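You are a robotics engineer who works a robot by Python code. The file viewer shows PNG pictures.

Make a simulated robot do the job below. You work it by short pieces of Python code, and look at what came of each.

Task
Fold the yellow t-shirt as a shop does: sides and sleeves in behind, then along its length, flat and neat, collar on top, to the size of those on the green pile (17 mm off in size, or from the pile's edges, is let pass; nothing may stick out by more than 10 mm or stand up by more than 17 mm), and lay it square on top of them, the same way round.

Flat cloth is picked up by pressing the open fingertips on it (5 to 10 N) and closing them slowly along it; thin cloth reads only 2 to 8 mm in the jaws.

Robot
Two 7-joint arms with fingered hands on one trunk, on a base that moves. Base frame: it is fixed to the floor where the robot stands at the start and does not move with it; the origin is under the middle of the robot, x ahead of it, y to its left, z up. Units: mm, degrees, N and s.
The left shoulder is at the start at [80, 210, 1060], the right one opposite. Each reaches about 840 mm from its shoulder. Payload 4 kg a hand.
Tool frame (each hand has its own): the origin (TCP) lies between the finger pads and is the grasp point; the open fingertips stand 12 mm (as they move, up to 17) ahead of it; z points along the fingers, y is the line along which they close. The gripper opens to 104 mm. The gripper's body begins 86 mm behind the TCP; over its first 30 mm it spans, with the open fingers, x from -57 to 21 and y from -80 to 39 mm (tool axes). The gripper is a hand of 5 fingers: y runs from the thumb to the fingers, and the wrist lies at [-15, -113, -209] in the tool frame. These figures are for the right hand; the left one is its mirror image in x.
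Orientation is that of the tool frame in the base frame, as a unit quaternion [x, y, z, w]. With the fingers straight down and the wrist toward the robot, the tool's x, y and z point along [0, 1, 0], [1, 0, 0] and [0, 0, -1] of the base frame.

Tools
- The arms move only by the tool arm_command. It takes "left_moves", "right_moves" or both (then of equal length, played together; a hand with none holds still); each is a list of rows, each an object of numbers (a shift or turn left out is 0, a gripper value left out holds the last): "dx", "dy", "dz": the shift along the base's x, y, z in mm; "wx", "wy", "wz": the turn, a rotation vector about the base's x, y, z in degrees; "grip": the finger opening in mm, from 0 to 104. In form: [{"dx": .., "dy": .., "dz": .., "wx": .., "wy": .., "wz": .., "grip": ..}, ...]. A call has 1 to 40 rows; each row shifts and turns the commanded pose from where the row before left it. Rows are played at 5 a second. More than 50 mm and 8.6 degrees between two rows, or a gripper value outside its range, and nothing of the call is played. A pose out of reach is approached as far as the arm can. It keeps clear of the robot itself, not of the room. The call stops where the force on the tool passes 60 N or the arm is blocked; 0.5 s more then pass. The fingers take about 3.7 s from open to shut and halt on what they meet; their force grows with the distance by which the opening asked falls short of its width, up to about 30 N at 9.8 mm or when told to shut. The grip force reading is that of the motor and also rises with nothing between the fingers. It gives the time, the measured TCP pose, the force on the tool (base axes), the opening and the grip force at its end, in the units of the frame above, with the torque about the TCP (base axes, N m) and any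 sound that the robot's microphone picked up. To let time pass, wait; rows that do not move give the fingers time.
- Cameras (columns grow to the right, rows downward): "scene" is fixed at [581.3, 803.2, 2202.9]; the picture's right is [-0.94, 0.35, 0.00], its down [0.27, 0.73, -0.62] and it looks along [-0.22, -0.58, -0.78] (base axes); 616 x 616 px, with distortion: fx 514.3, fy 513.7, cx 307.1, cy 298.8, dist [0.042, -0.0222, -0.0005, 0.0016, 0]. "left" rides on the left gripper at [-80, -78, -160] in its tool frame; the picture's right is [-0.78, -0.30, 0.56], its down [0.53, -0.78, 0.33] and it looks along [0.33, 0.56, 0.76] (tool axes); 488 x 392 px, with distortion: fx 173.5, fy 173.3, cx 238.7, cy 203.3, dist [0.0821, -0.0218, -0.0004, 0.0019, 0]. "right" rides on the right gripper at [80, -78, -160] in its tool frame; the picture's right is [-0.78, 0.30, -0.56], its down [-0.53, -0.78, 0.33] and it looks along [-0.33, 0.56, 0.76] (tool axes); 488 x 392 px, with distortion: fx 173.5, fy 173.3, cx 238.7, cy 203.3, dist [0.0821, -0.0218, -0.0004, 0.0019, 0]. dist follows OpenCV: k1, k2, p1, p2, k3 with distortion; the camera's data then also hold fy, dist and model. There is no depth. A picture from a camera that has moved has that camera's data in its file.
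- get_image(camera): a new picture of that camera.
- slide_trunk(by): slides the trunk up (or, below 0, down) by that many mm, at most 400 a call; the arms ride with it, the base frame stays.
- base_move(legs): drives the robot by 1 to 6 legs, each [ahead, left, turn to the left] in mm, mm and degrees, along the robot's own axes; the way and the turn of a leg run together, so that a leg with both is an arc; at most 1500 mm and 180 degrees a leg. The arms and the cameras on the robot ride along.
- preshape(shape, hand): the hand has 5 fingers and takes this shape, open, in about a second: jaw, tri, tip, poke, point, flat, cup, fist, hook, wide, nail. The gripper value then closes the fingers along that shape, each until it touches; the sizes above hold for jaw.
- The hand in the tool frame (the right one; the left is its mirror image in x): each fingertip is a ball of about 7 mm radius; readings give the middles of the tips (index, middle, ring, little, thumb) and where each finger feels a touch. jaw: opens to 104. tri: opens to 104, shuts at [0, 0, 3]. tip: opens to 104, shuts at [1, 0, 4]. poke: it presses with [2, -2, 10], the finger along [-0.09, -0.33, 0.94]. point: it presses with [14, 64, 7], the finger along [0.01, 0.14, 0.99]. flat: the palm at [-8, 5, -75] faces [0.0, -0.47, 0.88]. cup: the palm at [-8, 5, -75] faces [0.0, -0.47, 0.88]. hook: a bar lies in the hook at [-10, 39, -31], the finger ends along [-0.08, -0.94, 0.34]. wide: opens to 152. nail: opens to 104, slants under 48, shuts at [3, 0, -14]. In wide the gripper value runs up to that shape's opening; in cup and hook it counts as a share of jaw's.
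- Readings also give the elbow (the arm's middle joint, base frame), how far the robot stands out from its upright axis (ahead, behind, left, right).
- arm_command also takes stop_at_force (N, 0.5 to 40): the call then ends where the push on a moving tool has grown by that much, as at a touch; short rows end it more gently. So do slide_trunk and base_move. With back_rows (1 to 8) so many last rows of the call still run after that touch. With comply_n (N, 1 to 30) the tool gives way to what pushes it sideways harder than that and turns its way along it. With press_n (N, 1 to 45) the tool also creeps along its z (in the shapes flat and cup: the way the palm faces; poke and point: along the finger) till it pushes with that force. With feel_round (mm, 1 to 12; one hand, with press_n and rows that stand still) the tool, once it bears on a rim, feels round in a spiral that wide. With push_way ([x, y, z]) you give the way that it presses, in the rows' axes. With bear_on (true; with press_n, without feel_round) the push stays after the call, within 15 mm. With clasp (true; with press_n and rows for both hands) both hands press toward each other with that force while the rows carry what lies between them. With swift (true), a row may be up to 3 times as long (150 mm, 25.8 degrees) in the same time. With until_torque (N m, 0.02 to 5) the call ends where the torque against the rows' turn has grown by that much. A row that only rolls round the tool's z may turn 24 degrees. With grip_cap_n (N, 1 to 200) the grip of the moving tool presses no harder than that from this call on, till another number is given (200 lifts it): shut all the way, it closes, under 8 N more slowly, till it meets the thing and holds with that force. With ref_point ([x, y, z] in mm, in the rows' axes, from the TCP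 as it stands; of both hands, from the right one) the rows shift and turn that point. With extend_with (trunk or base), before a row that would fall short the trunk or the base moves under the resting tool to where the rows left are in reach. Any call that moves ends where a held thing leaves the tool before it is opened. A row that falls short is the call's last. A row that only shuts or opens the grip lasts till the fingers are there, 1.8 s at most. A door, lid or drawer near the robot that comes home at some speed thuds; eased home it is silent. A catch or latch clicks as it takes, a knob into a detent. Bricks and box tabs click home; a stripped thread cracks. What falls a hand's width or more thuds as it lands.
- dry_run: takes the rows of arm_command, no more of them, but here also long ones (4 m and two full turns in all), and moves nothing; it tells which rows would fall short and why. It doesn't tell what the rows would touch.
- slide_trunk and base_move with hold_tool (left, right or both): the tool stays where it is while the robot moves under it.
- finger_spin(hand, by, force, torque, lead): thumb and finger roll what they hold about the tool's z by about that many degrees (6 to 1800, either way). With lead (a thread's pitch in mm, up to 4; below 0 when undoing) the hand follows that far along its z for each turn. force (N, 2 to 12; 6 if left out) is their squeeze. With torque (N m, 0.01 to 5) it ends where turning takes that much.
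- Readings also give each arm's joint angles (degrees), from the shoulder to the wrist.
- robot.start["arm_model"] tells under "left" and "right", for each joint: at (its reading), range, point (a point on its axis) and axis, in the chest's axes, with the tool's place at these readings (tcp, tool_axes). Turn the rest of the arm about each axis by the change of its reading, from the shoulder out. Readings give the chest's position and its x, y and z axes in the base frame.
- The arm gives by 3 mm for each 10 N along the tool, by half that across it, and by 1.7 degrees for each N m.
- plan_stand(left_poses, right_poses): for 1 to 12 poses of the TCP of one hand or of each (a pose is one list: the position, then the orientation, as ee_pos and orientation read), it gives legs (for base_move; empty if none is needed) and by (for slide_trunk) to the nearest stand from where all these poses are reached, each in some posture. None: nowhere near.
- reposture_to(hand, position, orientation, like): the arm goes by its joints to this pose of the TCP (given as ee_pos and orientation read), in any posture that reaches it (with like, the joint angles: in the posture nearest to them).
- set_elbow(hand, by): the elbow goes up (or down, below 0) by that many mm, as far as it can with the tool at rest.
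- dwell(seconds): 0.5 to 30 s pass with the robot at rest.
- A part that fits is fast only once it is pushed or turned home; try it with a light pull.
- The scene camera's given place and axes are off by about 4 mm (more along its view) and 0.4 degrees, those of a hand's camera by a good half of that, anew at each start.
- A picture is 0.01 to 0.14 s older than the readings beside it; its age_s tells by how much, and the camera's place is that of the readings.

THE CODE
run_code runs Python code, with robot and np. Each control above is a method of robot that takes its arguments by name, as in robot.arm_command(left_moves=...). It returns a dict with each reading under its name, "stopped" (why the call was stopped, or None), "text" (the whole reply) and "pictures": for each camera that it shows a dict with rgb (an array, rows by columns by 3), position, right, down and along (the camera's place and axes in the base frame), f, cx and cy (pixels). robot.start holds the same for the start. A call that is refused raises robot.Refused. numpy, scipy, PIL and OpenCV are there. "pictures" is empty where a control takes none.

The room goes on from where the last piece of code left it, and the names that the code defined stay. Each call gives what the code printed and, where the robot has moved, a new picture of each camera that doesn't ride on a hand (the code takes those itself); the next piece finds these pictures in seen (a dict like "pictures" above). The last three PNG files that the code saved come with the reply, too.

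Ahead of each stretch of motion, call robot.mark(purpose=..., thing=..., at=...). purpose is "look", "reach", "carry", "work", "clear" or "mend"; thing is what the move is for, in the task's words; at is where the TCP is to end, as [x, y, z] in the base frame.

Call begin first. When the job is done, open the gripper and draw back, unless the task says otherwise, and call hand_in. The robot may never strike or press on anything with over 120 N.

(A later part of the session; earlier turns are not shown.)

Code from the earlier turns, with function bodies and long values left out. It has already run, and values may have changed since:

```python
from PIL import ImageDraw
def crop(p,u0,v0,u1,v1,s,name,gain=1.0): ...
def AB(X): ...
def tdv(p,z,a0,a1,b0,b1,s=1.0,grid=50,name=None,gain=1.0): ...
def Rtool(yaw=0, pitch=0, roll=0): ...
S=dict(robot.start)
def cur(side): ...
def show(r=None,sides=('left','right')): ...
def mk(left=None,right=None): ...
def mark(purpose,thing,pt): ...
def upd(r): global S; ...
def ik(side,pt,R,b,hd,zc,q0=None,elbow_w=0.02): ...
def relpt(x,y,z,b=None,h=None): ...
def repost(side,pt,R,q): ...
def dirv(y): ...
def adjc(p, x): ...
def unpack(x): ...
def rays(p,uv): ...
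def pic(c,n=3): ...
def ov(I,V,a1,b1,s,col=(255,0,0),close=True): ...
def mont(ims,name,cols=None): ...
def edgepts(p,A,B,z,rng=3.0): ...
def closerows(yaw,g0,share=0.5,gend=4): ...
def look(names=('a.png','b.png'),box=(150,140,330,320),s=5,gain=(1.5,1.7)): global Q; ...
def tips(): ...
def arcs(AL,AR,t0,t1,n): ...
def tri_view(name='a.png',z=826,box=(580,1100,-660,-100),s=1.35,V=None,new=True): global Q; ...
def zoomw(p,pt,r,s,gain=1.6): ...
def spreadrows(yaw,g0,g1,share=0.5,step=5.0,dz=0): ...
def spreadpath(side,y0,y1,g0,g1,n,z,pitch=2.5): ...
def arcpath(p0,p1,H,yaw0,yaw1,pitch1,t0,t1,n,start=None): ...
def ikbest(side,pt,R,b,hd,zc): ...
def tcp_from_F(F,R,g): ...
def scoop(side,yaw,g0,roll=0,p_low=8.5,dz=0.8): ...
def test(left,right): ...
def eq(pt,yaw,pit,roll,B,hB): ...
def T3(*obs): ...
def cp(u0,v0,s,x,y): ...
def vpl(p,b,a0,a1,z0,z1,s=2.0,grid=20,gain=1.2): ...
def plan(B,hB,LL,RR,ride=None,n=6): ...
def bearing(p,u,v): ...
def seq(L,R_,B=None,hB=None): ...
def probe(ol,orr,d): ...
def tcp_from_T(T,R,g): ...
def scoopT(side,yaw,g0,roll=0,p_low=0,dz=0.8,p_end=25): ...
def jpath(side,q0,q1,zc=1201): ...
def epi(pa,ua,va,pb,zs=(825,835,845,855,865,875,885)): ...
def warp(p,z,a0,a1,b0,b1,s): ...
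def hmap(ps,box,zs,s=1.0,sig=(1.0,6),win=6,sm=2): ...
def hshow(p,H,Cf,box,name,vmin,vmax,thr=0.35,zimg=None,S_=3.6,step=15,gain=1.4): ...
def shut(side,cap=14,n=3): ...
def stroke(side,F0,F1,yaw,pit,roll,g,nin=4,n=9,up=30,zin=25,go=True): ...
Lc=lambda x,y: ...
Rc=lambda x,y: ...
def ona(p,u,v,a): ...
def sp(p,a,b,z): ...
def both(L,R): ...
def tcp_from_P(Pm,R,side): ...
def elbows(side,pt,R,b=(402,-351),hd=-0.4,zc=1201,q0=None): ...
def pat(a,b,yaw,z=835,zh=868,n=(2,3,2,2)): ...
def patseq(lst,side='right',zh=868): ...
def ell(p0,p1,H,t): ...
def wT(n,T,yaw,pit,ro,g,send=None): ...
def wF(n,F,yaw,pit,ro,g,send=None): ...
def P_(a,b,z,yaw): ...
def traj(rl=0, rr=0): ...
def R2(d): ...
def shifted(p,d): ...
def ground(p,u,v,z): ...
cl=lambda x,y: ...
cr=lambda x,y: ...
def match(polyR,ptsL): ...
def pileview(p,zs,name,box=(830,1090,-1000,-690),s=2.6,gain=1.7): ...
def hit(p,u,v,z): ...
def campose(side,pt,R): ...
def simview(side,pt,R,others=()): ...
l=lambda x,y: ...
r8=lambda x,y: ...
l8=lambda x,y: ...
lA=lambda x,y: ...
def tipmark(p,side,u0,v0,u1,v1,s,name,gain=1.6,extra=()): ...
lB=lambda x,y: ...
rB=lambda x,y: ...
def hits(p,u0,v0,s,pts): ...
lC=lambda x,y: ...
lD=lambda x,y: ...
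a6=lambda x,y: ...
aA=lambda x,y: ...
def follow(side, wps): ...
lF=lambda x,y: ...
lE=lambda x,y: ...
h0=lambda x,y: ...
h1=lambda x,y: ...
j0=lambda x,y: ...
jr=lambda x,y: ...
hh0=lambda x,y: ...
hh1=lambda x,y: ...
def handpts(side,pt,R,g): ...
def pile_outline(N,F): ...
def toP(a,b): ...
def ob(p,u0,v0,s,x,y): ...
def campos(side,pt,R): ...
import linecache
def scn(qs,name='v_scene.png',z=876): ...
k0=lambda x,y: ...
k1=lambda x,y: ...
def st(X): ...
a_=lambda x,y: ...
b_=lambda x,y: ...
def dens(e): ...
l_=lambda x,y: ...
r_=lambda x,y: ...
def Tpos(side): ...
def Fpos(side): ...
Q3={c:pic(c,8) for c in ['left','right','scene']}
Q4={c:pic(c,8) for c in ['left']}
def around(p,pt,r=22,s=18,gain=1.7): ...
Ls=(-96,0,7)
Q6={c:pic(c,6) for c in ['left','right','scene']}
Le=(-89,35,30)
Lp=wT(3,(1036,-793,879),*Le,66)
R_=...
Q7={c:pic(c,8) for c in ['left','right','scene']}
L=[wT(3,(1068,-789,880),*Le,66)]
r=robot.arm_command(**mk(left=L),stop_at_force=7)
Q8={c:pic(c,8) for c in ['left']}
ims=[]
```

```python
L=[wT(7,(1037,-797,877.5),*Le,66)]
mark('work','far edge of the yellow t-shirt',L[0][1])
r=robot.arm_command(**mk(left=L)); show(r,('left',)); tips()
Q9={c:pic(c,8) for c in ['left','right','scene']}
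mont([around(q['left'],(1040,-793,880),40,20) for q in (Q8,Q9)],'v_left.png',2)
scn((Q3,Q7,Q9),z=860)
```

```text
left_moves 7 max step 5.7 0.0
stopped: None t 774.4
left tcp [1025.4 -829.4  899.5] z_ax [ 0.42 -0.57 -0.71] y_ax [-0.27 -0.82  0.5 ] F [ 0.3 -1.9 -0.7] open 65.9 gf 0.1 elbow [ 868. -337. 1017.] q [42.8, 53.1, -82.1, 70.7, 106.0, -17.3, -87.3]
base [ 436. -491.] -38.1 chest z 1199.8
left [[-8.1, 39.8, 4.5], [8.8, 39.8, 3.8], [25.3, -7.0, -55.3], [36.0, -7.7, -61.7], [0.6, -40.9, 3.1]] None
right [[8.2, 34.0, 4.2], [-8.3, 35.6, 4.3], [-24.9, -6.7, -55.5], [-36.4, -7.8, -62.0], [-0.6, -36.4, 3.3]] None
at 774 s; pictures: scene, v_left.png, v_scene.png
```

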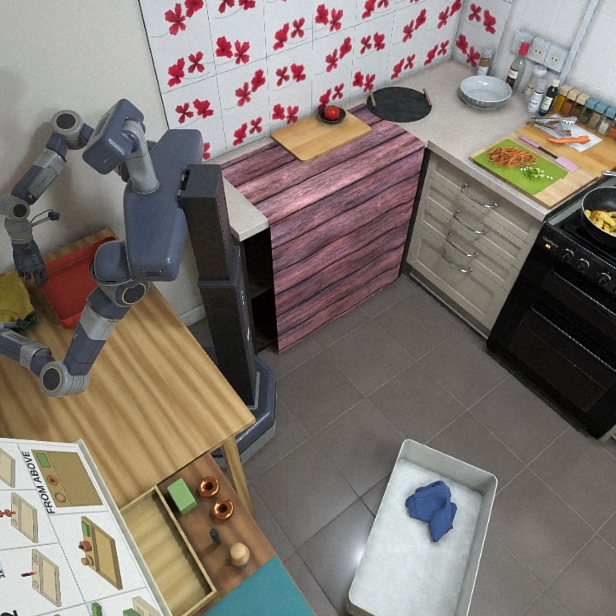

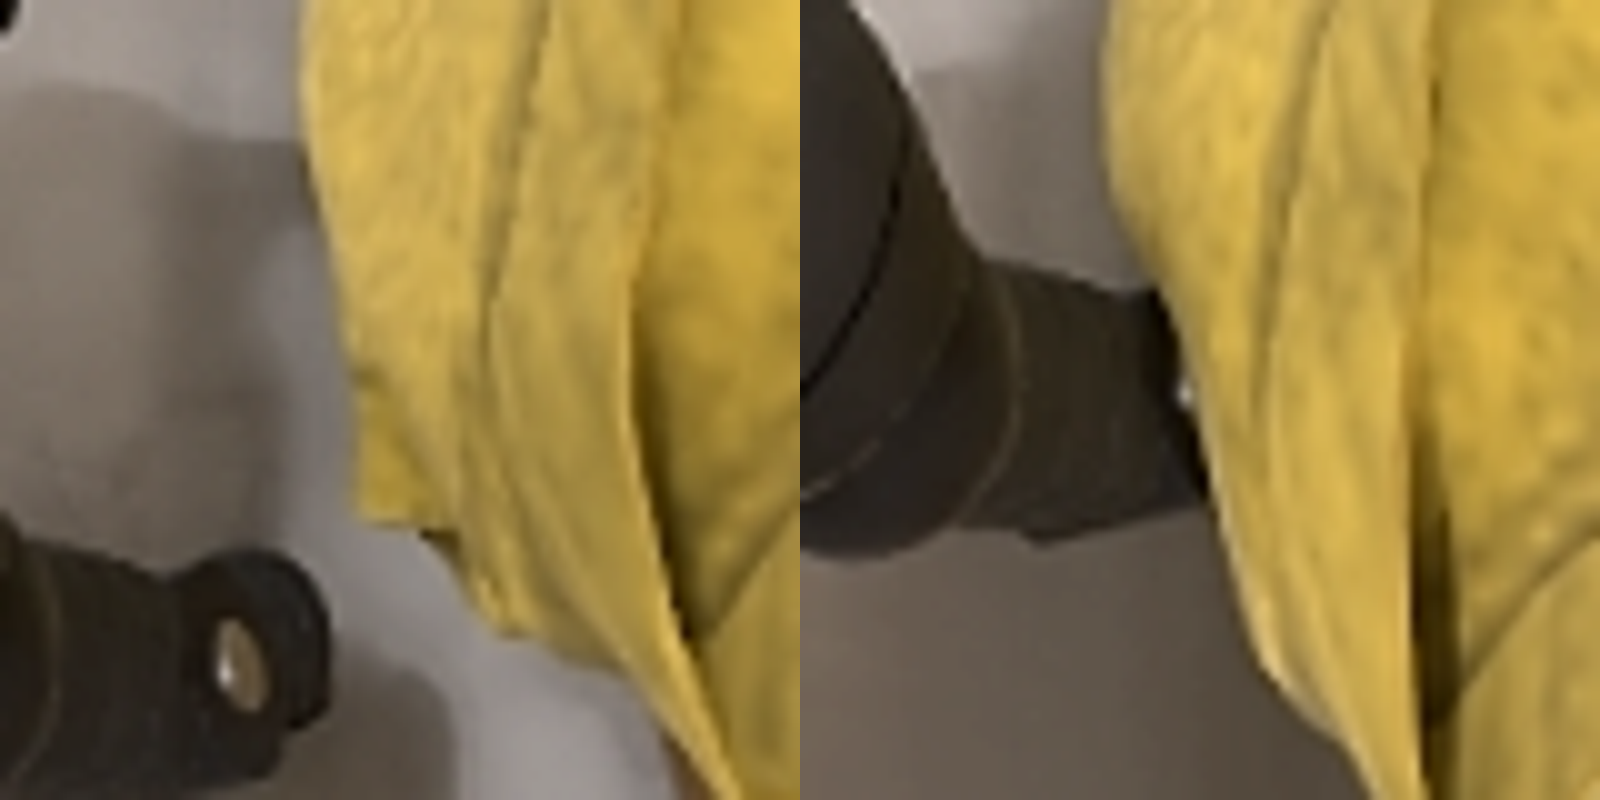

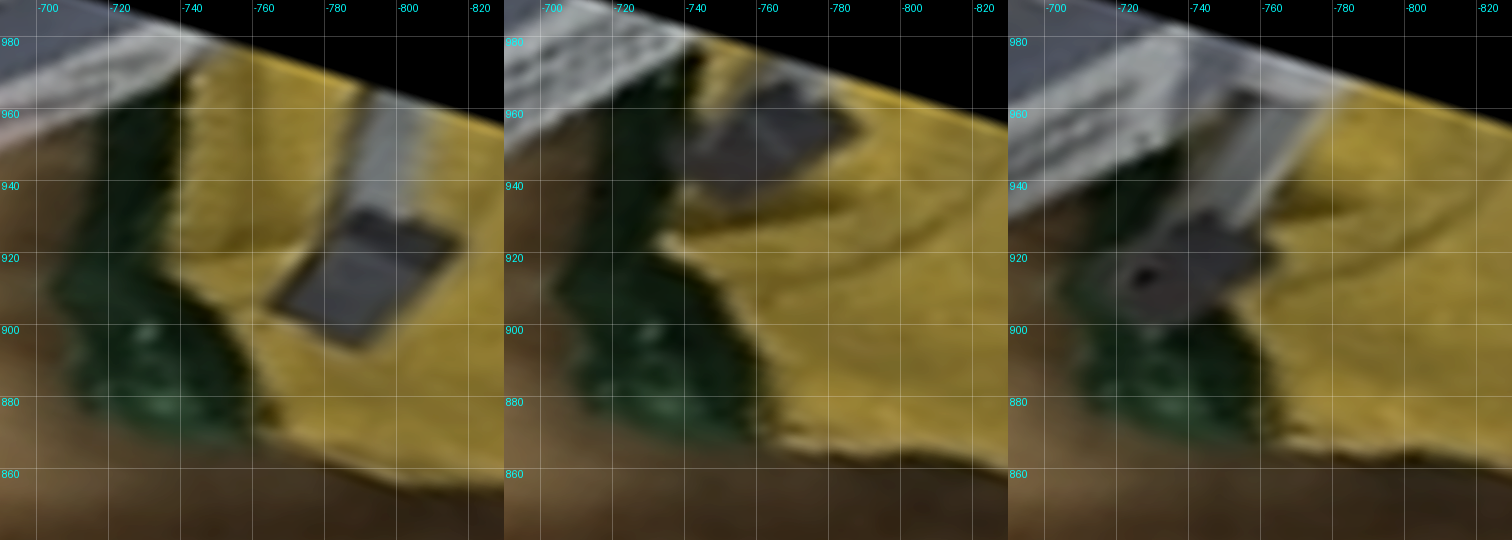

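```python
L=[wT(4,(1062,-793,879),*Le,66),wT(3,(1062,-786,910),*Le,66)]
mark('clear','yellow t-shirt',L[-1][1])
r=robot.arm_command(**mk(left=L)); show(r,('left',)); tips()
Q10={c:pic(c,8) for c in ['left','right','scene']}
mont([around(q['left'],(1040,-793,880),34,22) for q in (Q7,Q10)],'v_left.png',2)
ims=[]
for z in (880,888):
    for q in (Q7,Q10):
        I=tdv(q['left'],z,995,1075,-880,-740,5,grid=20,gain=1.6); ImageDraw.Draw(I).text((40,20),'z=%d'%z); ims.append(I)
mont(ims,'v_scene.png',2)
```

```text
left_moves 7 max step 14.7 0.0
stopped: None t 776.2
left tcp [1050.2 -817.6  931. ] z_ax [ 0.42 -0.57 -0.71] y_ax [-0.27 -0.82  0.5 ] F [-1.9 -1.2 -1. ] open 65.9 gf 0.1 elbow [ 878. -330. 1033.] q [44.1, 56.9, -79.8, 70.4, 108.0, -21.4, -86.8]
base [ 436. -491.] -38.1 chest z 1200.0
left [[-8.1, 39.8, 4.5], [8.8, 39.8, 3.8], [25.3, -7.0, -55.3], [36.0, -7.7, -61.7], [0.6, -40.9, 3.1]] None
right [[8.2, 34.0, 4.2], [-8.3, 35.6, 4.3], [-24.9, -6.7, -55.5], [-36.4, -7.8, -62.0], [-0.6, -36.4, 3.3]] None
at 776 s; pictures: scene, v_left.png, v_scene.png
```

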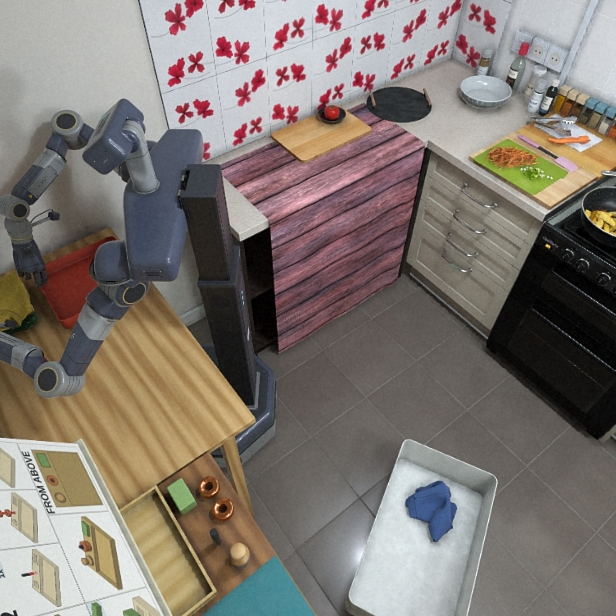

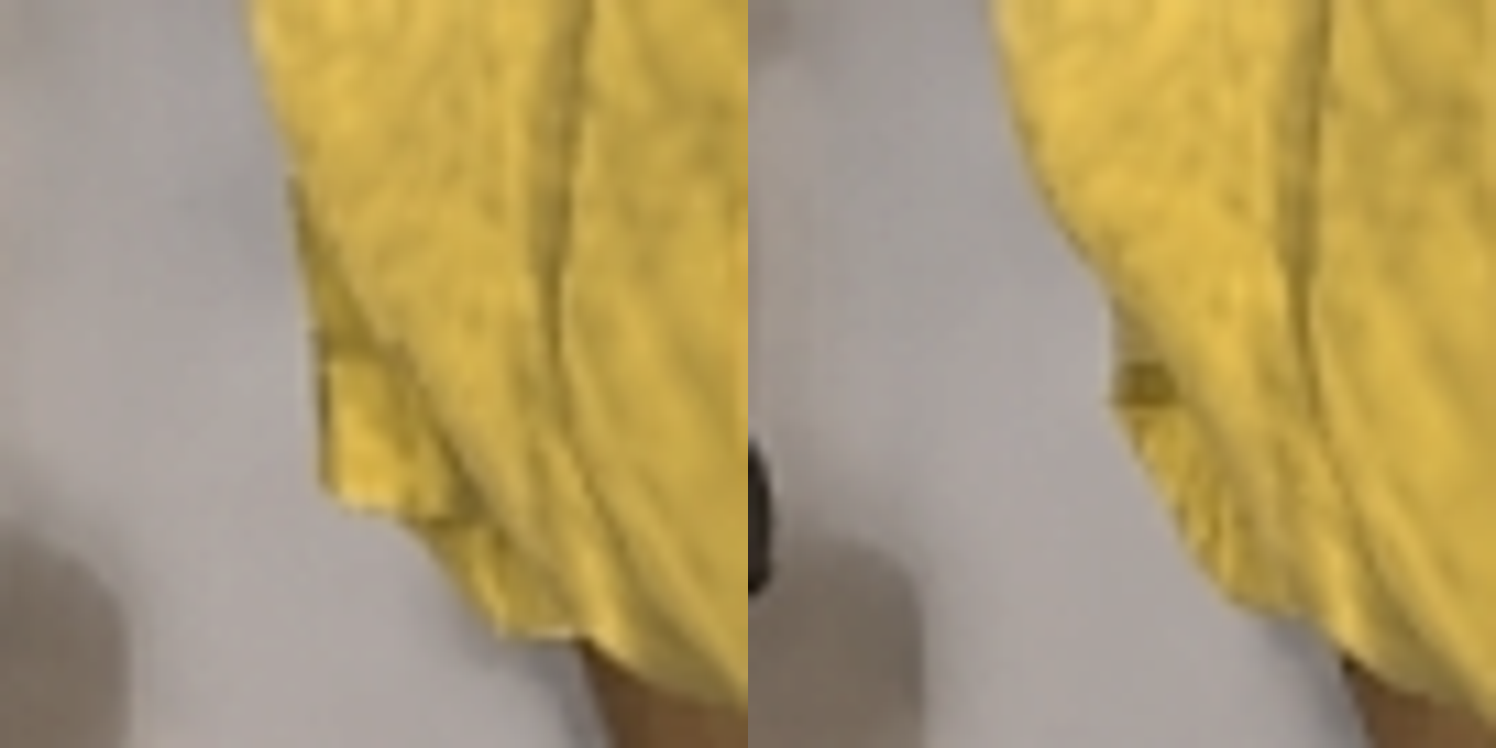

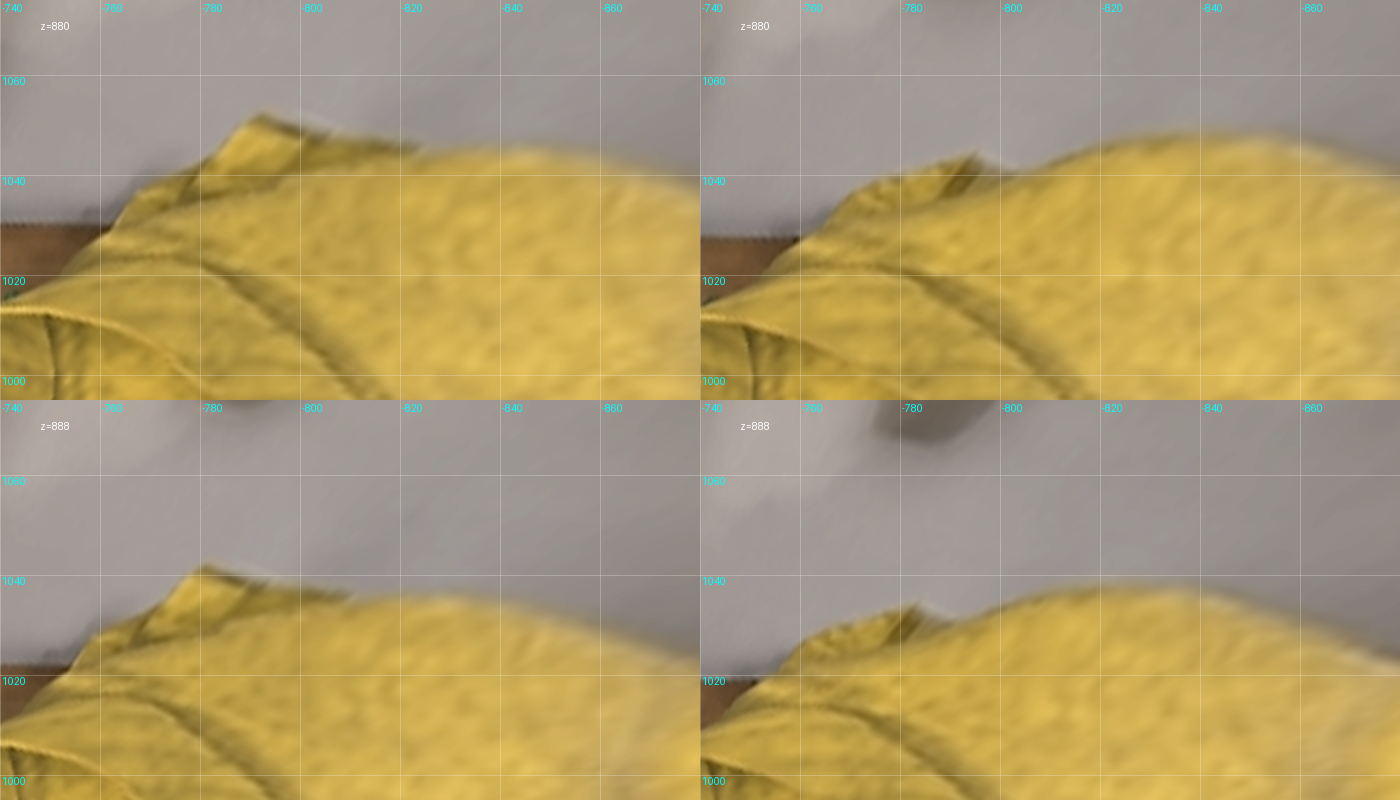

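```python
L=[(6,(1005,-845,955),Rtool(-93,28,6),30),(4,(945,-880,950),Rtool(-96,28,0))]
R_=[(6,(735,-782,985),Rtool(86,-26,-10)),(4,None,None)]
follow('left',L); follow('right',R_); k=mk(left=L,right=R_)
mark('reach','yellow t-shirt',L[-1][1])
r=robot.arm_command(**{n:v[:6] for n,v in k.items()}); upd(r)
Q11={c:pic(c,8) for c in ['left']}
r=robot.arm_command(left_moves=k['left_moves'][6:]); show(r)
Q12={c:pic(c,8) for c in ['left','right','scene']}
print(AB(Q11['left']['position']).round(),AB(Q12['left']['position']).round())
crop(Q11['left'],220,130,480,392,4,'v_left.png',1.7)
crop(Q12['left'],180,130,460,392,4,'v_right.png',1.7)
box=(830,1070,-990,-710)
H,Cf=hmap([Q11['left'],Q12['left']],box,np.arange(855,920,1.0),win=5)
hshow(Q11['left'],H,Cf,box,'v_scene.png',855,910,zimg=888,S_=3.2,step=15)
```

```text
left q [ 30.  70. -85.  64. 115. -31. -51.] elbow/wrist end (array([ 909., -393., 1097.]), array([ 981., -684., 1081.])) min b elbow -393.0 min z 1047.0
right q [  24.  113. -106.  101.  -65.   57.  123.] elbow/wrist end (array([ 477., -954., 1324.]), array([ 708., -790., 1222.])) min b elbow -963.0 min z 1288.0
left_moves 10 max step 20.5 4.2
right_moves 10 max step 18.7 0.8
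stopped: None t 779.2
left tcp [ 943.6 -879.9  950.4] z_ax [-0.05 -0.47 -0.88] y_ax [-0.09 -0.88  0.47] F [ 1.1 -2.2 -0.3] open 31.0 gf 0.0 elbow [ 916. -388. 1102.] q [31.7, 71.2, -87.6, 67.8, 115.6, -28.5, -49.6]
right tcp [ 734.8 -782.7  984.8] z_ax [ 0.13 -0.46 -0.88] y_ax [ 0.14  0.89 -0.44] F [-0.3 -0.5 -0.5] open 55.8 gf 0.0 elbow [ 477. -970. 1297.] q [26.1, 108.4, -100.0, 102.9, -71.8, 62.2, 127.5]
base [ 436. -491.] -38.1 chest z 1199.2
[ 923. -703. 1053.] [ 880. -733. 1056.]
at 779 s; pictures: scene, v_left.png, v_right.png, v_scene.png
```

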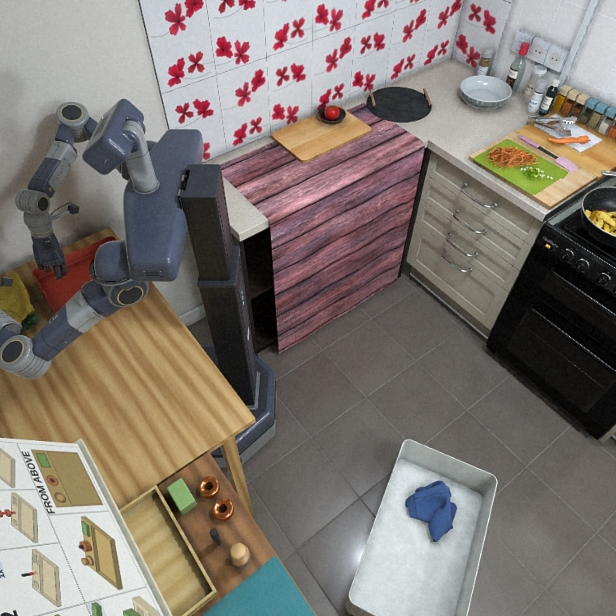

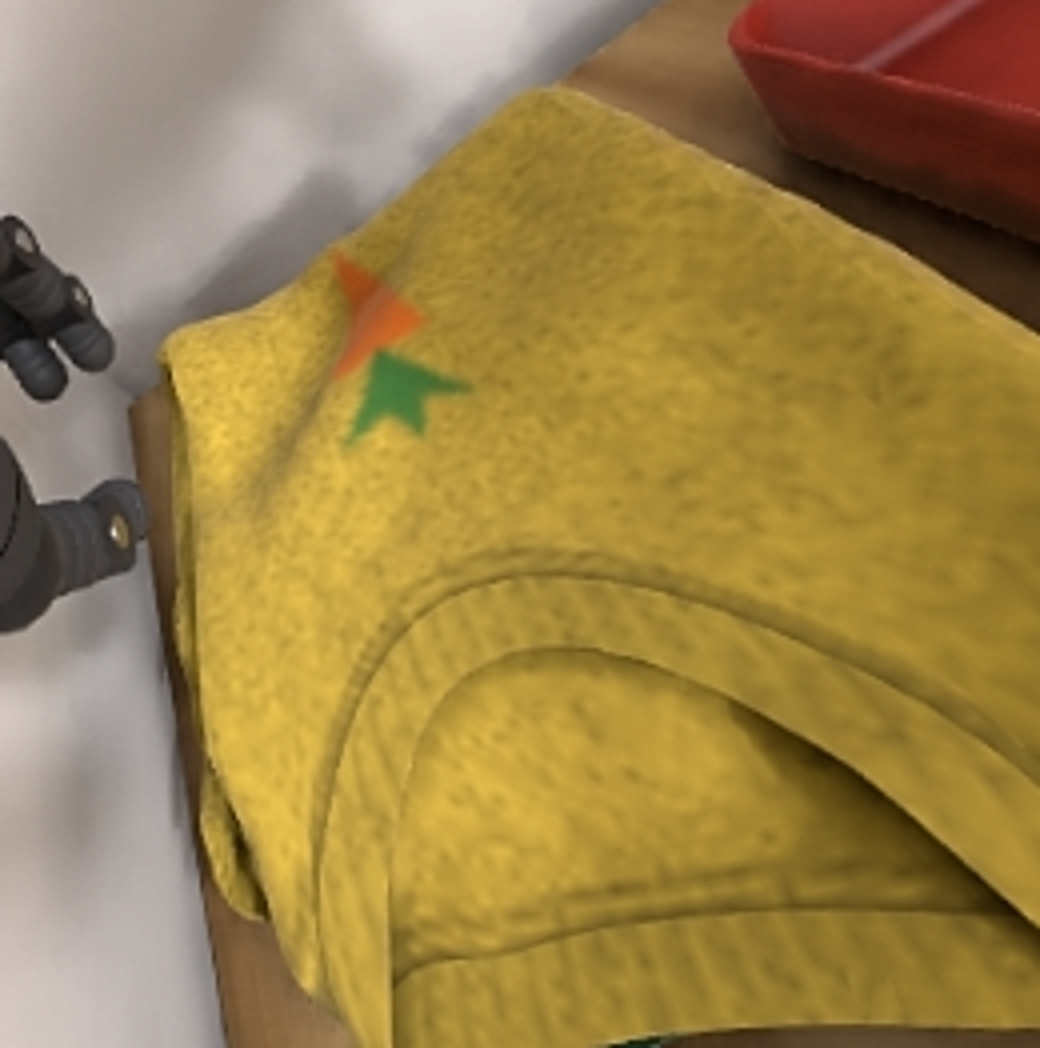

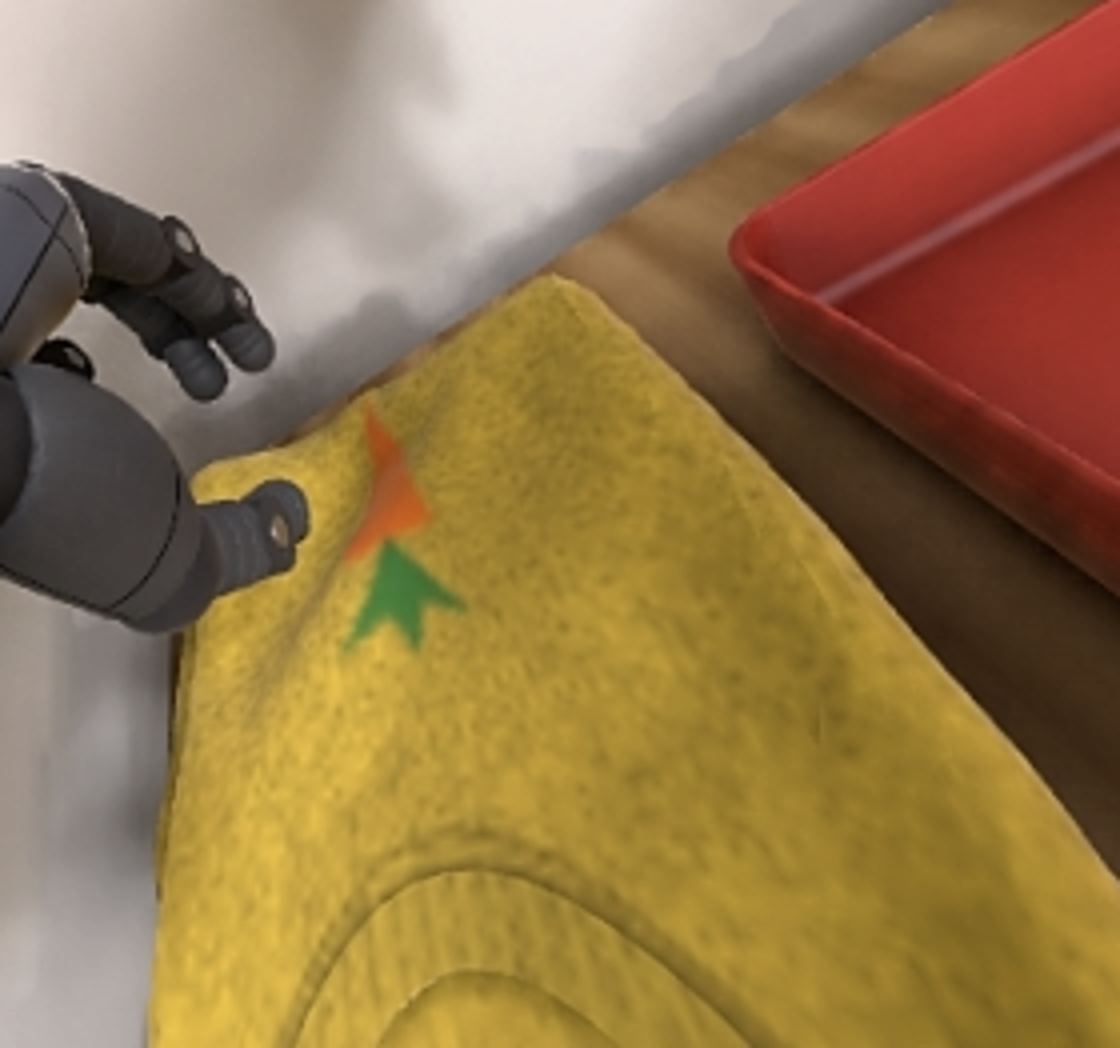

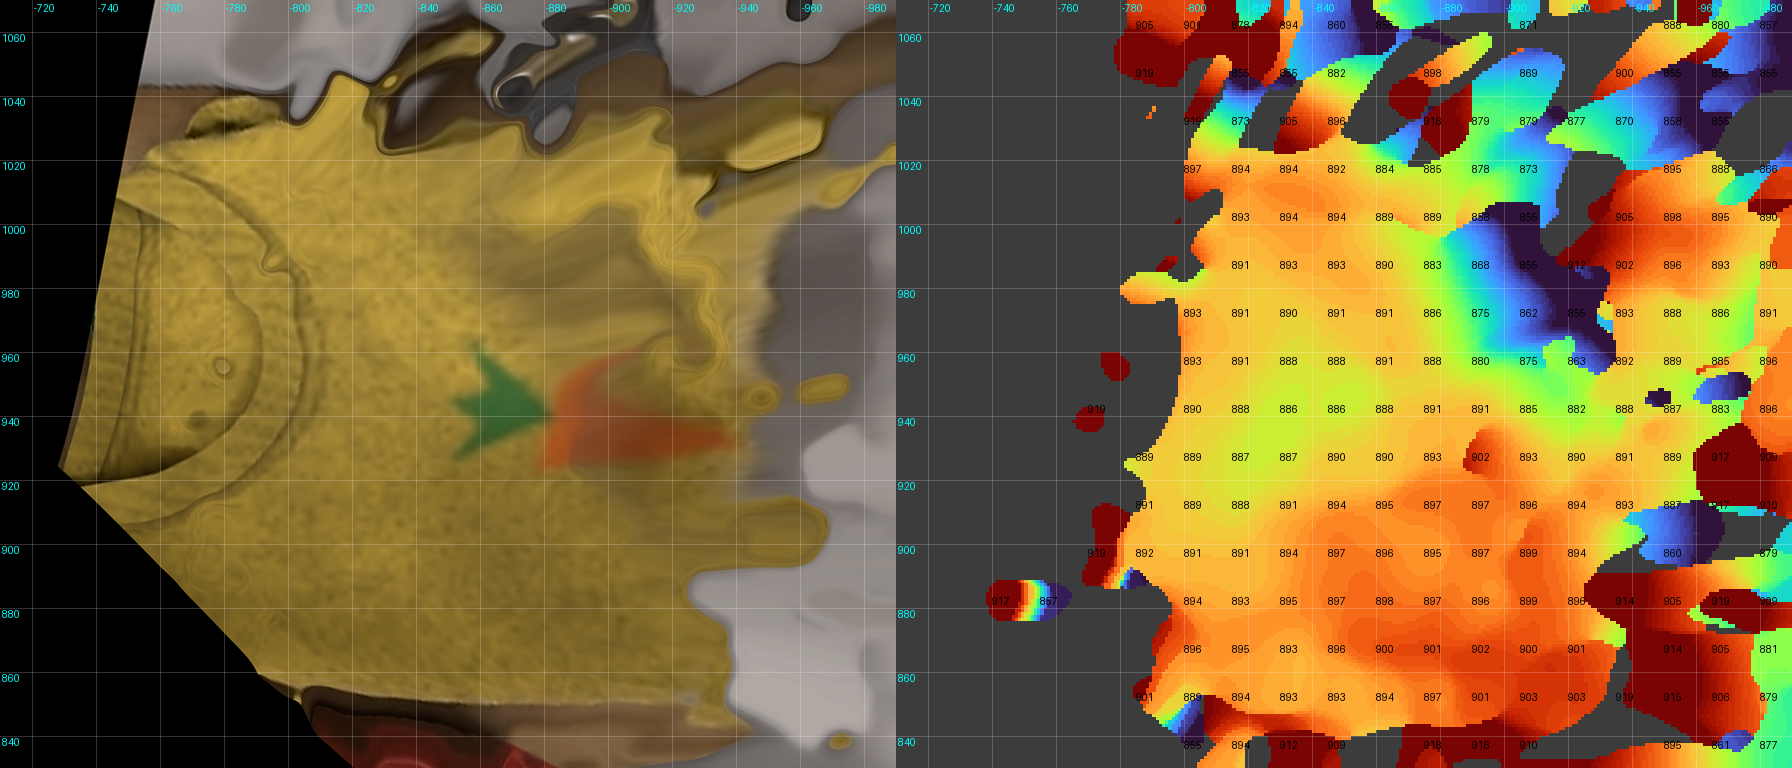

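```python
Rf=Rtool(-96.5,28,0)
def FP(a,b,z): return tcp_from_P((a,b,z),Rf,'left')
w=[(4,FP(930,-858,935),Rf),(3,FP(898,-858,915),Rf),(3,FP(896,-858,886),Rf),(2,FP(896,-858,880),Rf)]
w2=w+[(3,FP(898,-858,915),Rf),(4,FP(985,-870,915),Rf),(3,FP(987,-870,880),Rf)]
follow('left',w); follow('left',w2); print(campos('left',w[-1][1],Rf),campos('left',w2[-1][1],Rf))
mark('work','yellow t-shirt',w[-1][1])
r=robot.preshape(shape='flat',hand='left'); show(r,('left',)); tips()
test(w2,None)
p=w[-1][1]
print([ (p+AB(Rf@np.array(t))).round().tolist() for t in S['left_fingertips']])
```

```text
left q [ 25.  51. -85.  58. 116. -23. -69.] elbow/wrist end (array([ 859., -406., 1011.]), array([ 922., -692.,  943.])) min b elbow -406.0 min z 1011.0
left q [ 13.  57. -68.  29. 128. -40. -90.] elbow/wrist end (array([ 858., -461., 1029.]), array([1013., -704.,  943.])) min b elbow -461.0 min z 1011.0
[ 821. -736.  916.] [ 912. -748.  916.]
stopped: None t 780.1
left tcp [ 944.1 -879.9  950.6] z_ax [-0.05 -0.47 -0.88] y_ax [-0.09 -0.88  0.47] F [ 1.  -2.7 -1. ] open 96.1 gf 0.1 elbow [ 916. -388. 1102.] q [31.7, 71.2, -87.5, 67.7, 115.7, -28.6, -49.7]
base [ 436. -491.] -38.1 chest z 1199.2
left [[-11.9, 93.8, -21.4], [10.7, 102.2, -15.8], [32.8, 92.9, -20.0], [57.0, 66.4, -28.3], [-43.7, 55.1, -46.7]] None
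right [[8.2, 34.0, 4.2], [-8.3, 35.6, 4.3], [-24.9, -6.7, -55.5], [-36.4, -7.8, -62.0], [-0.6, -36.4, 3.3]] None
left_moves 22 max step 29.7 0.1
every row is in reach

[[865.0, -959.0, 874.0], [886.0, -971.0, 873.0], [909.0, -964.0, 873.0], [936.0, -939.0, 868.0], [838.0, -909.0, 879.0]]
at 780 s; pictures: scene
```

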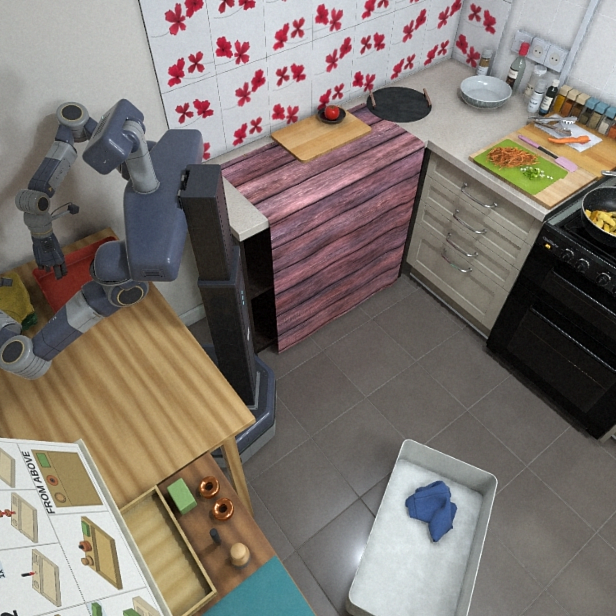

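```python
w=[(4,FP(915,-858,945),Rf),(3,FP(900,-858,917),Rf)]
r=robot.arm_command(**mk(left=w)); show(r,('left',)); tips()
p,R=cur('left'); print([ (p+AB(R@np.array(t))).round().tolist() for t in S['left_fingertips']])
Q13={c:pic(c,6) for c in ['left','right']}
crop(Q13['left'],60,60,488,392,3,'v_left.png',1.7)
crop(Q13['right'],165,190,335,365,6,'v_right.png',1.9)
```

```text
left_moves 7 max step 26.1 0.1
stopped: None t 781.9
left tcp [ 888.4 -888.4  848.4] z_ax [-0.05 -0.47 -0.88] y_ax [-0.1  -0.88  0.47] F [-1.2 -1.2 -1.5] open 0.0 gf 0.0 elbow [ 887. -399. 1043.] q [28.5, 58.4, -91.6, 66.0, 112.9, -19.4, -57.6]
base [ 436. -491.] -38.1 chest z 1199.8
left [[-11.9, 96.1, -24.3], [9.9, 105.4, -18.2], [32.1, 98.2, -24.1], [54.7, 76.3, -35.3], [-39.6, 57.1, -47.2]] None
right [[8.2, 34.0, 4.2], [-8.3, 35.6, 4.3], [-24.9, -6.7, -55.5], [-36.4, -7.8, -62.0], [-0.6, -36.4, 3.3]] None
[[868.0, -960.0, 915.0], [889.0, -974.0, 914.0], [912.0, -967.0, 916.0], [937.0, -945.0, 915.0], [846.0, -912.0, 917.0]]
at 782 s; pictures: scene, v_left.png, v_right.png
```

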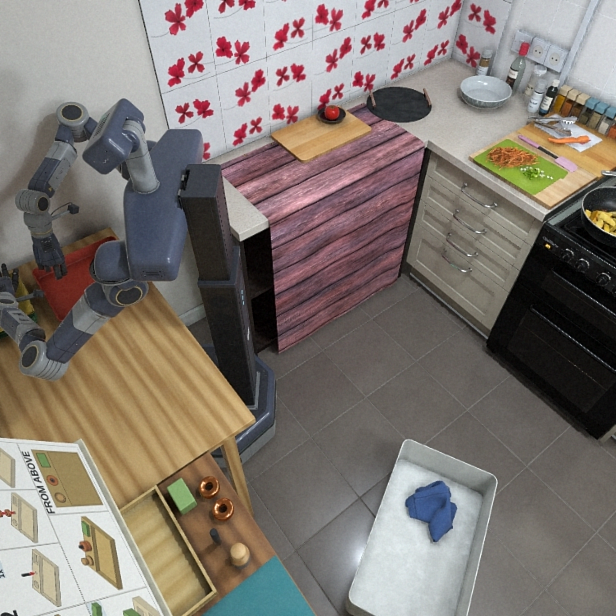

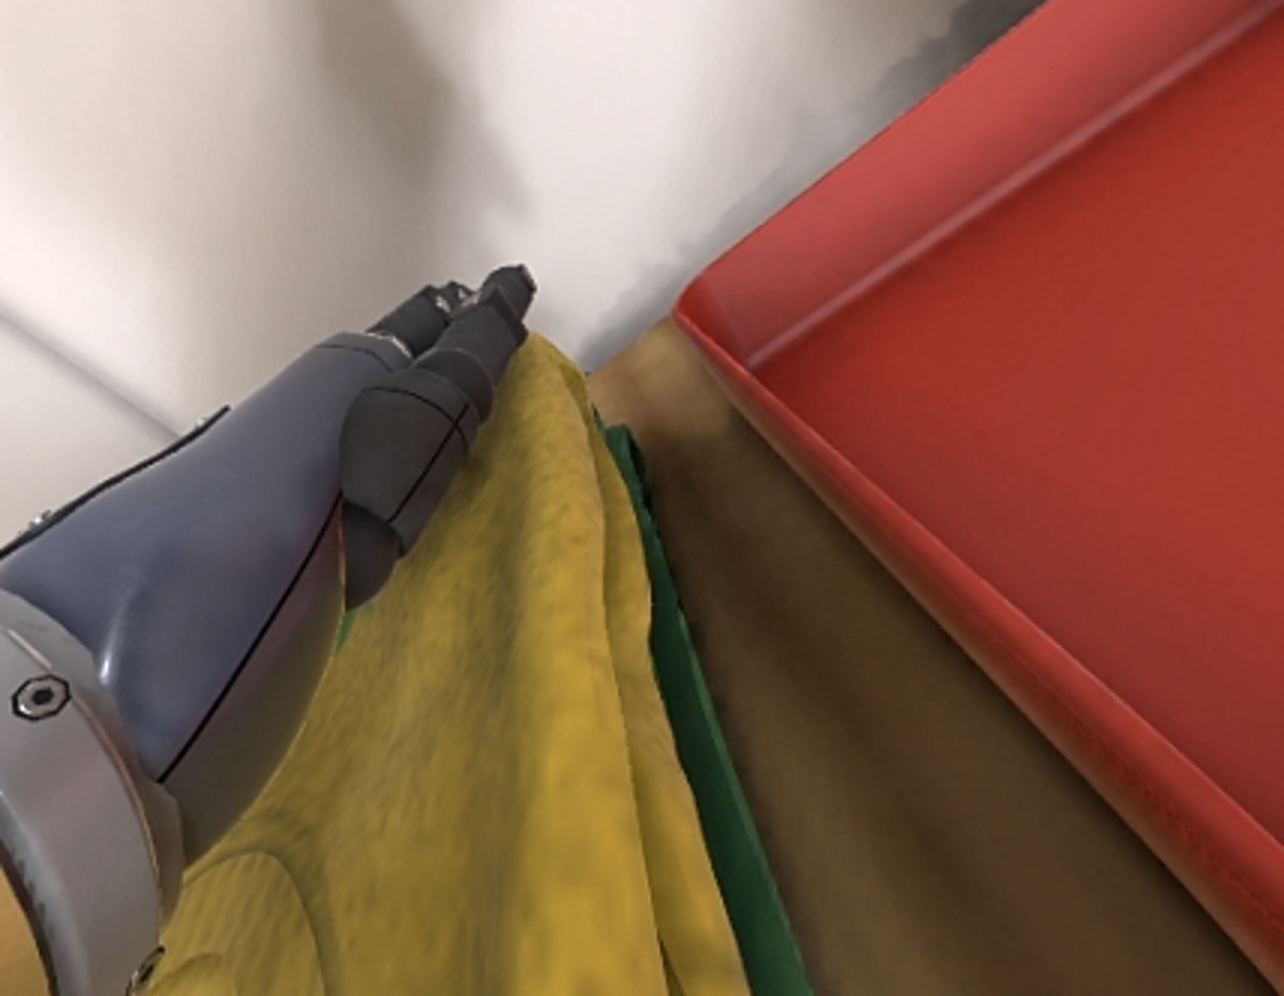

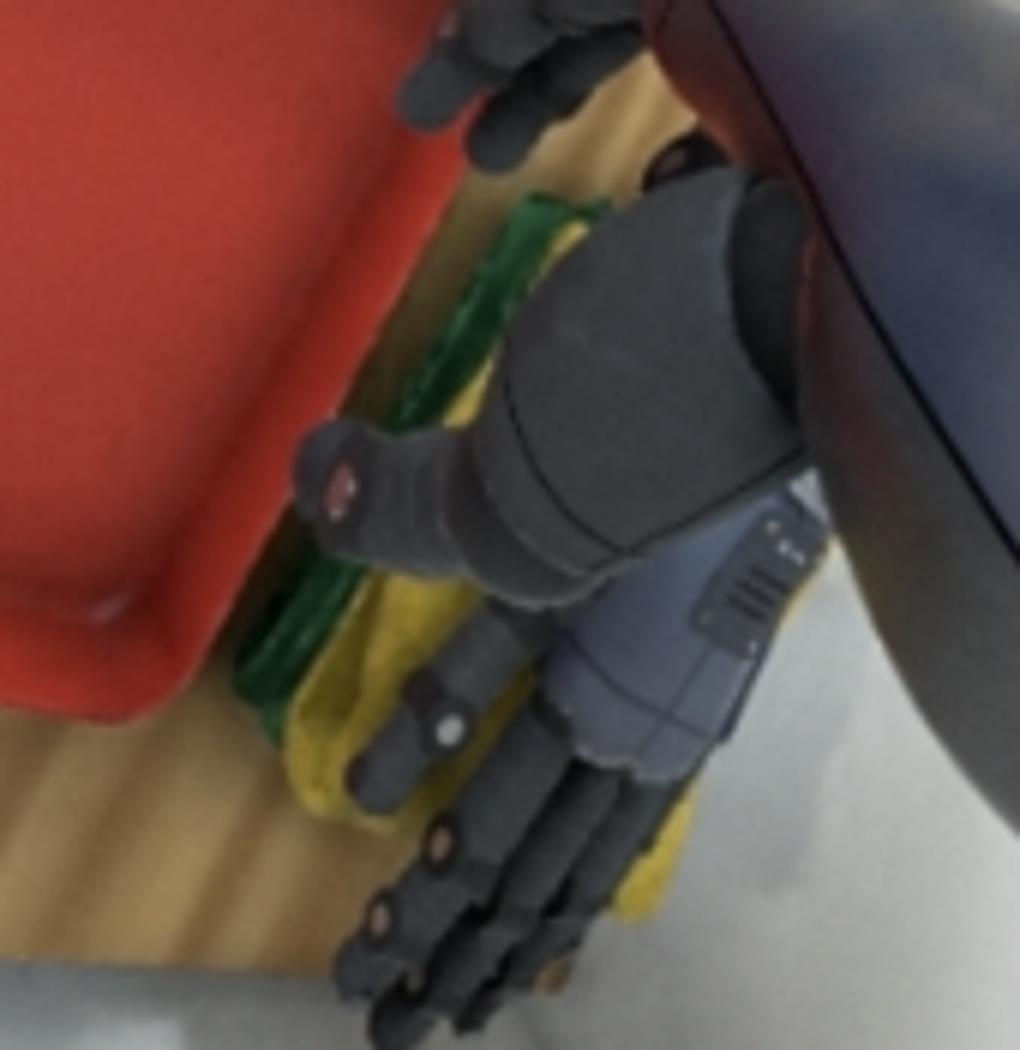

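```python
w=[(1,FP(904,-858,912),Rf),(5,FP(905,-858,881),Rf)]
mark('work','yellow t-shirt',w[-1][1])
r=robot.arm_command(**mk(left=w),stop_at_force=8); show(r,('left',)); tips()
p,R=cur('left'); print('palm',(p+AB(R@np.array([8,5,-75.]))).round())
Q14={c:pic(c,6) for c in ['left','right']}
crop(Q14['left'],160,100,400,392,4,'v_left.png',1.7)
crop(Q14['right'],165,190,335,365,6,'v_right.png',1.9)
```

```text
left_moves 6 max step 7.0 0.1
stopped: None t 783.9
left tcp [ 893.2 -887.3  813.6] z_ax [-0.05 -0.47 -0.88] y_ax [-0.1  -0.88  0.47] F [1.3 0.1 2.2] open 0.0 gf 0.1 elbow [ 864. -404. 1012.] q [26.3, 51.4, -84.6, 59.3, 114.3, -23.3, -68.4]
base [ 436. -491.] -38.1 chest z 1199.9
left [[-12.7, 95.5, -25.1], [9.9, 105.4, -18.2], [32.1, 98.2, -24.1], [54.7, 76.3, -35.3], [-39.6, 57.1, -47.2]] None
right [[8.2, 34.0, 4.2], [-8.3, 35.6, 4.3], [-24.9, -6.7, -55.5], [-36.4, -7.8, -62.0], [-0.6, -36.4, 3.3]] None
palm [ 905. -858.  882.]
at 784 s; pictures: scene, v_left.png, v_right.png
```

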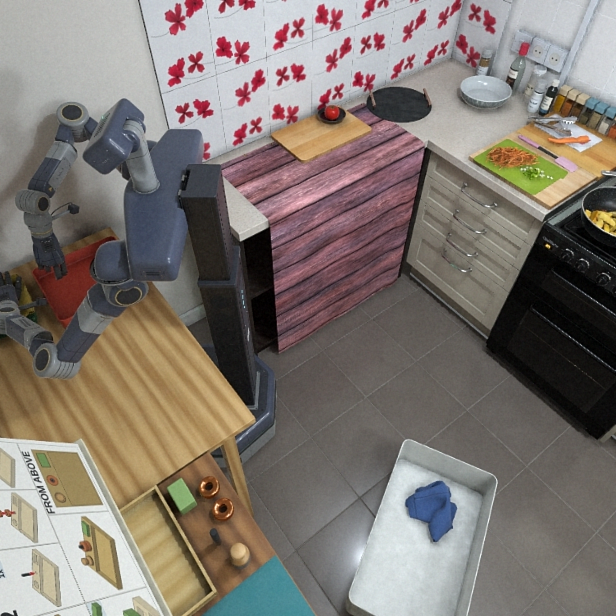

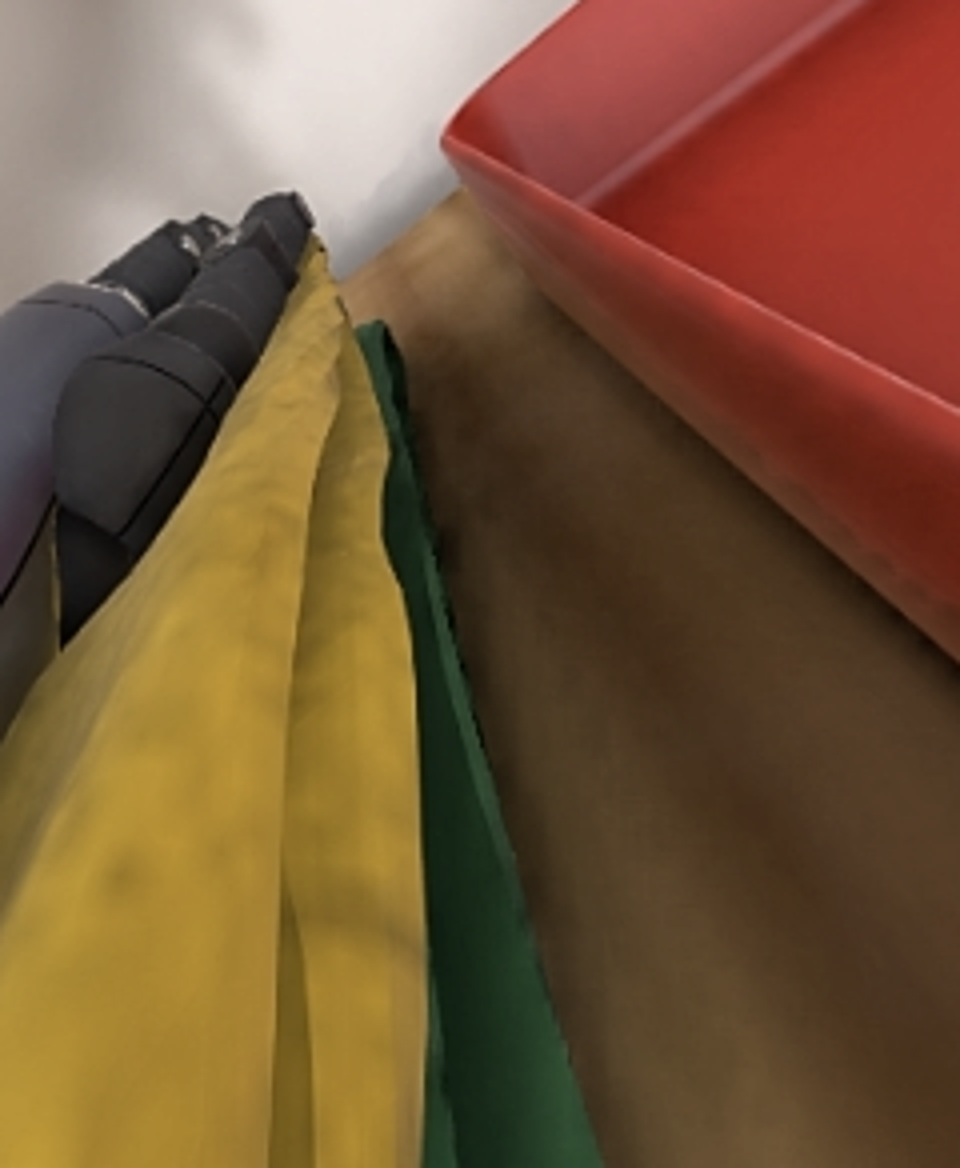

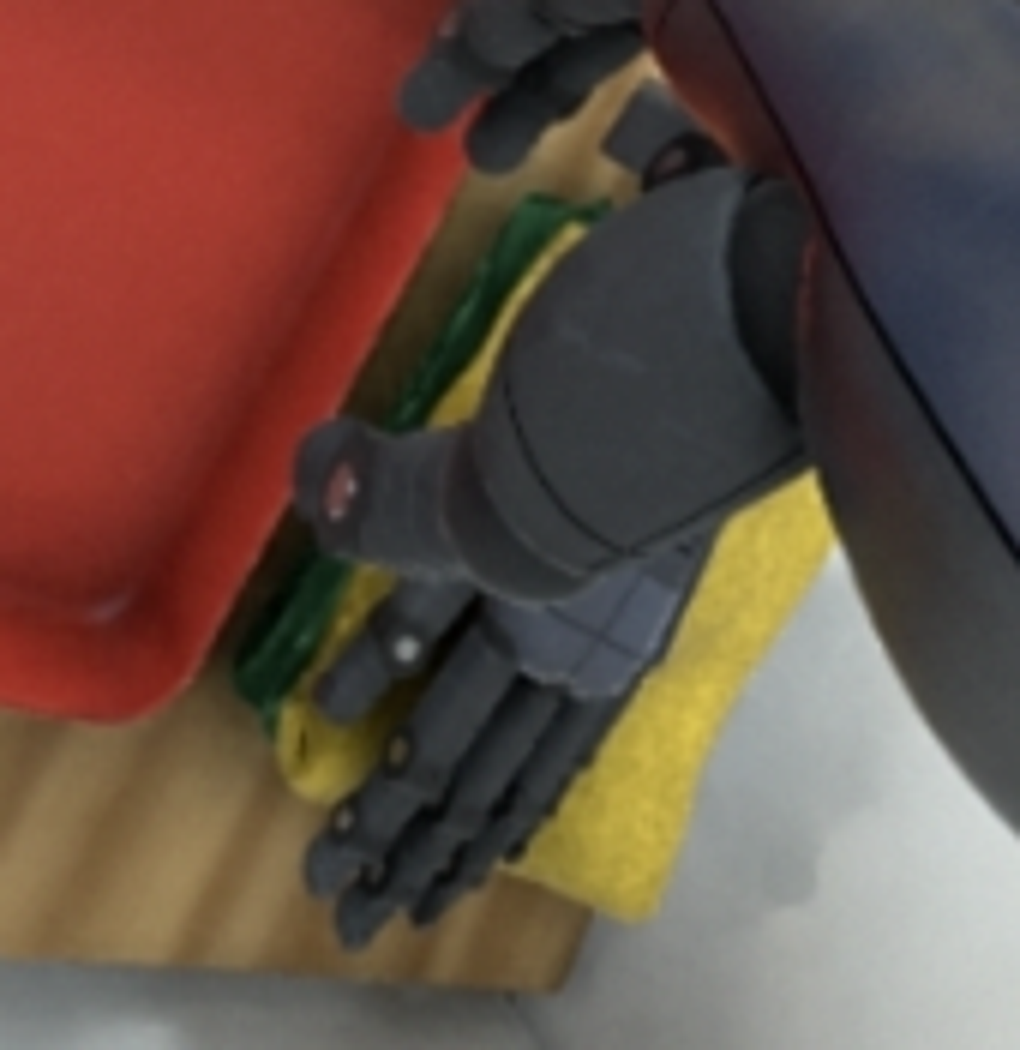

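```python
w=[(2,FP(905,-858,878),Rf),(1,None,None)]
r=robot.arm_command(**mk(left=w),stop_at_force=8); show(r,('left',))
w=[(3,FP(906,-859,914),Rf),(4,FP(982,-879,916),Rf),(2,FP(986,-880,898),Rf)]
test(w+[(4,FP(986,-880,878),Rf)],None)
mark('work','yellow t-shirt',FP(986,-880,878))
r=robot.arm_command(**mk(left=w)); upd(r)
w=[(4,FP(986,-880,878),Rf),(1,None,None)]
r=robot.arm_command(**mk(left=w),stop_at_force=8); show(r,('left',)); tips()
p,R=cur('left'); print('palm',(p+AB(R@np.array([8,5,-75.]))).round())
Q15={c:pic(c,6) for c in ['left','right']}
crop(Q15['left'],160,60,488,392,3,'v_left.png',1.7)
crop(Q15['right'],165,190,335,365,6,'v_right.png',1.9)
```

```text
left_moves 3 max step 3.0 0.1
stopped: None t 785.1
left tcp [ 893.6 -887.8  811.7] z_ax [-0.06 -0.47 -0.88] y_ax [-0.1  -0.88  0.47] F [1.2 0.2 6.4] open 0.0 gf 0.1 elbow [ 863. -406. 1010.] q [25.9, 51.0, -83.8, 58.5, 114.6, -23.7, -69.3]
base [ 436. -491.] -38.1 chest z 1199.9
left_moves 13 max step 26.6 0.1
every row is in reach

left_moves 9 max step 26.6 0.1
left_moves 5 max step 6.6 0.0
stopped: None t 788.6
left tcp [ 975.6 -909.1  811.9] z_ax [-0.05 -0.46 -0.89] y_ax [-0.1  -0.88  0.46] F [ 0.  -2.6  3.6] open 0.0 gf 0.1 elbow [ 861. -465. 1027.] q [12.5, 56.2, -66.9, 31.0, 125.4, -38.5, -87.5]
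base [ 436. -491.] -38.1 chest z 1200.6
left [[-12.7, 95.5, -25.1], [9.9, 105.4, -18.2], [32.1, 98.2, -24.1], [54.7, 76.3, -35.3], [-40.2, 56.8, -46.8]] None
right [[8.2, 34.0, 4.2], [-8.3, 35.6, 4.3], [-24.9, -6.7, -55.5], [-36.4, -7.8, -62.0], [-0.6, -36.4, 3.3]] None
palm [ 987. -880.  881.]
at 789 s; pictures: scene, v_left.png, v_right.png
```

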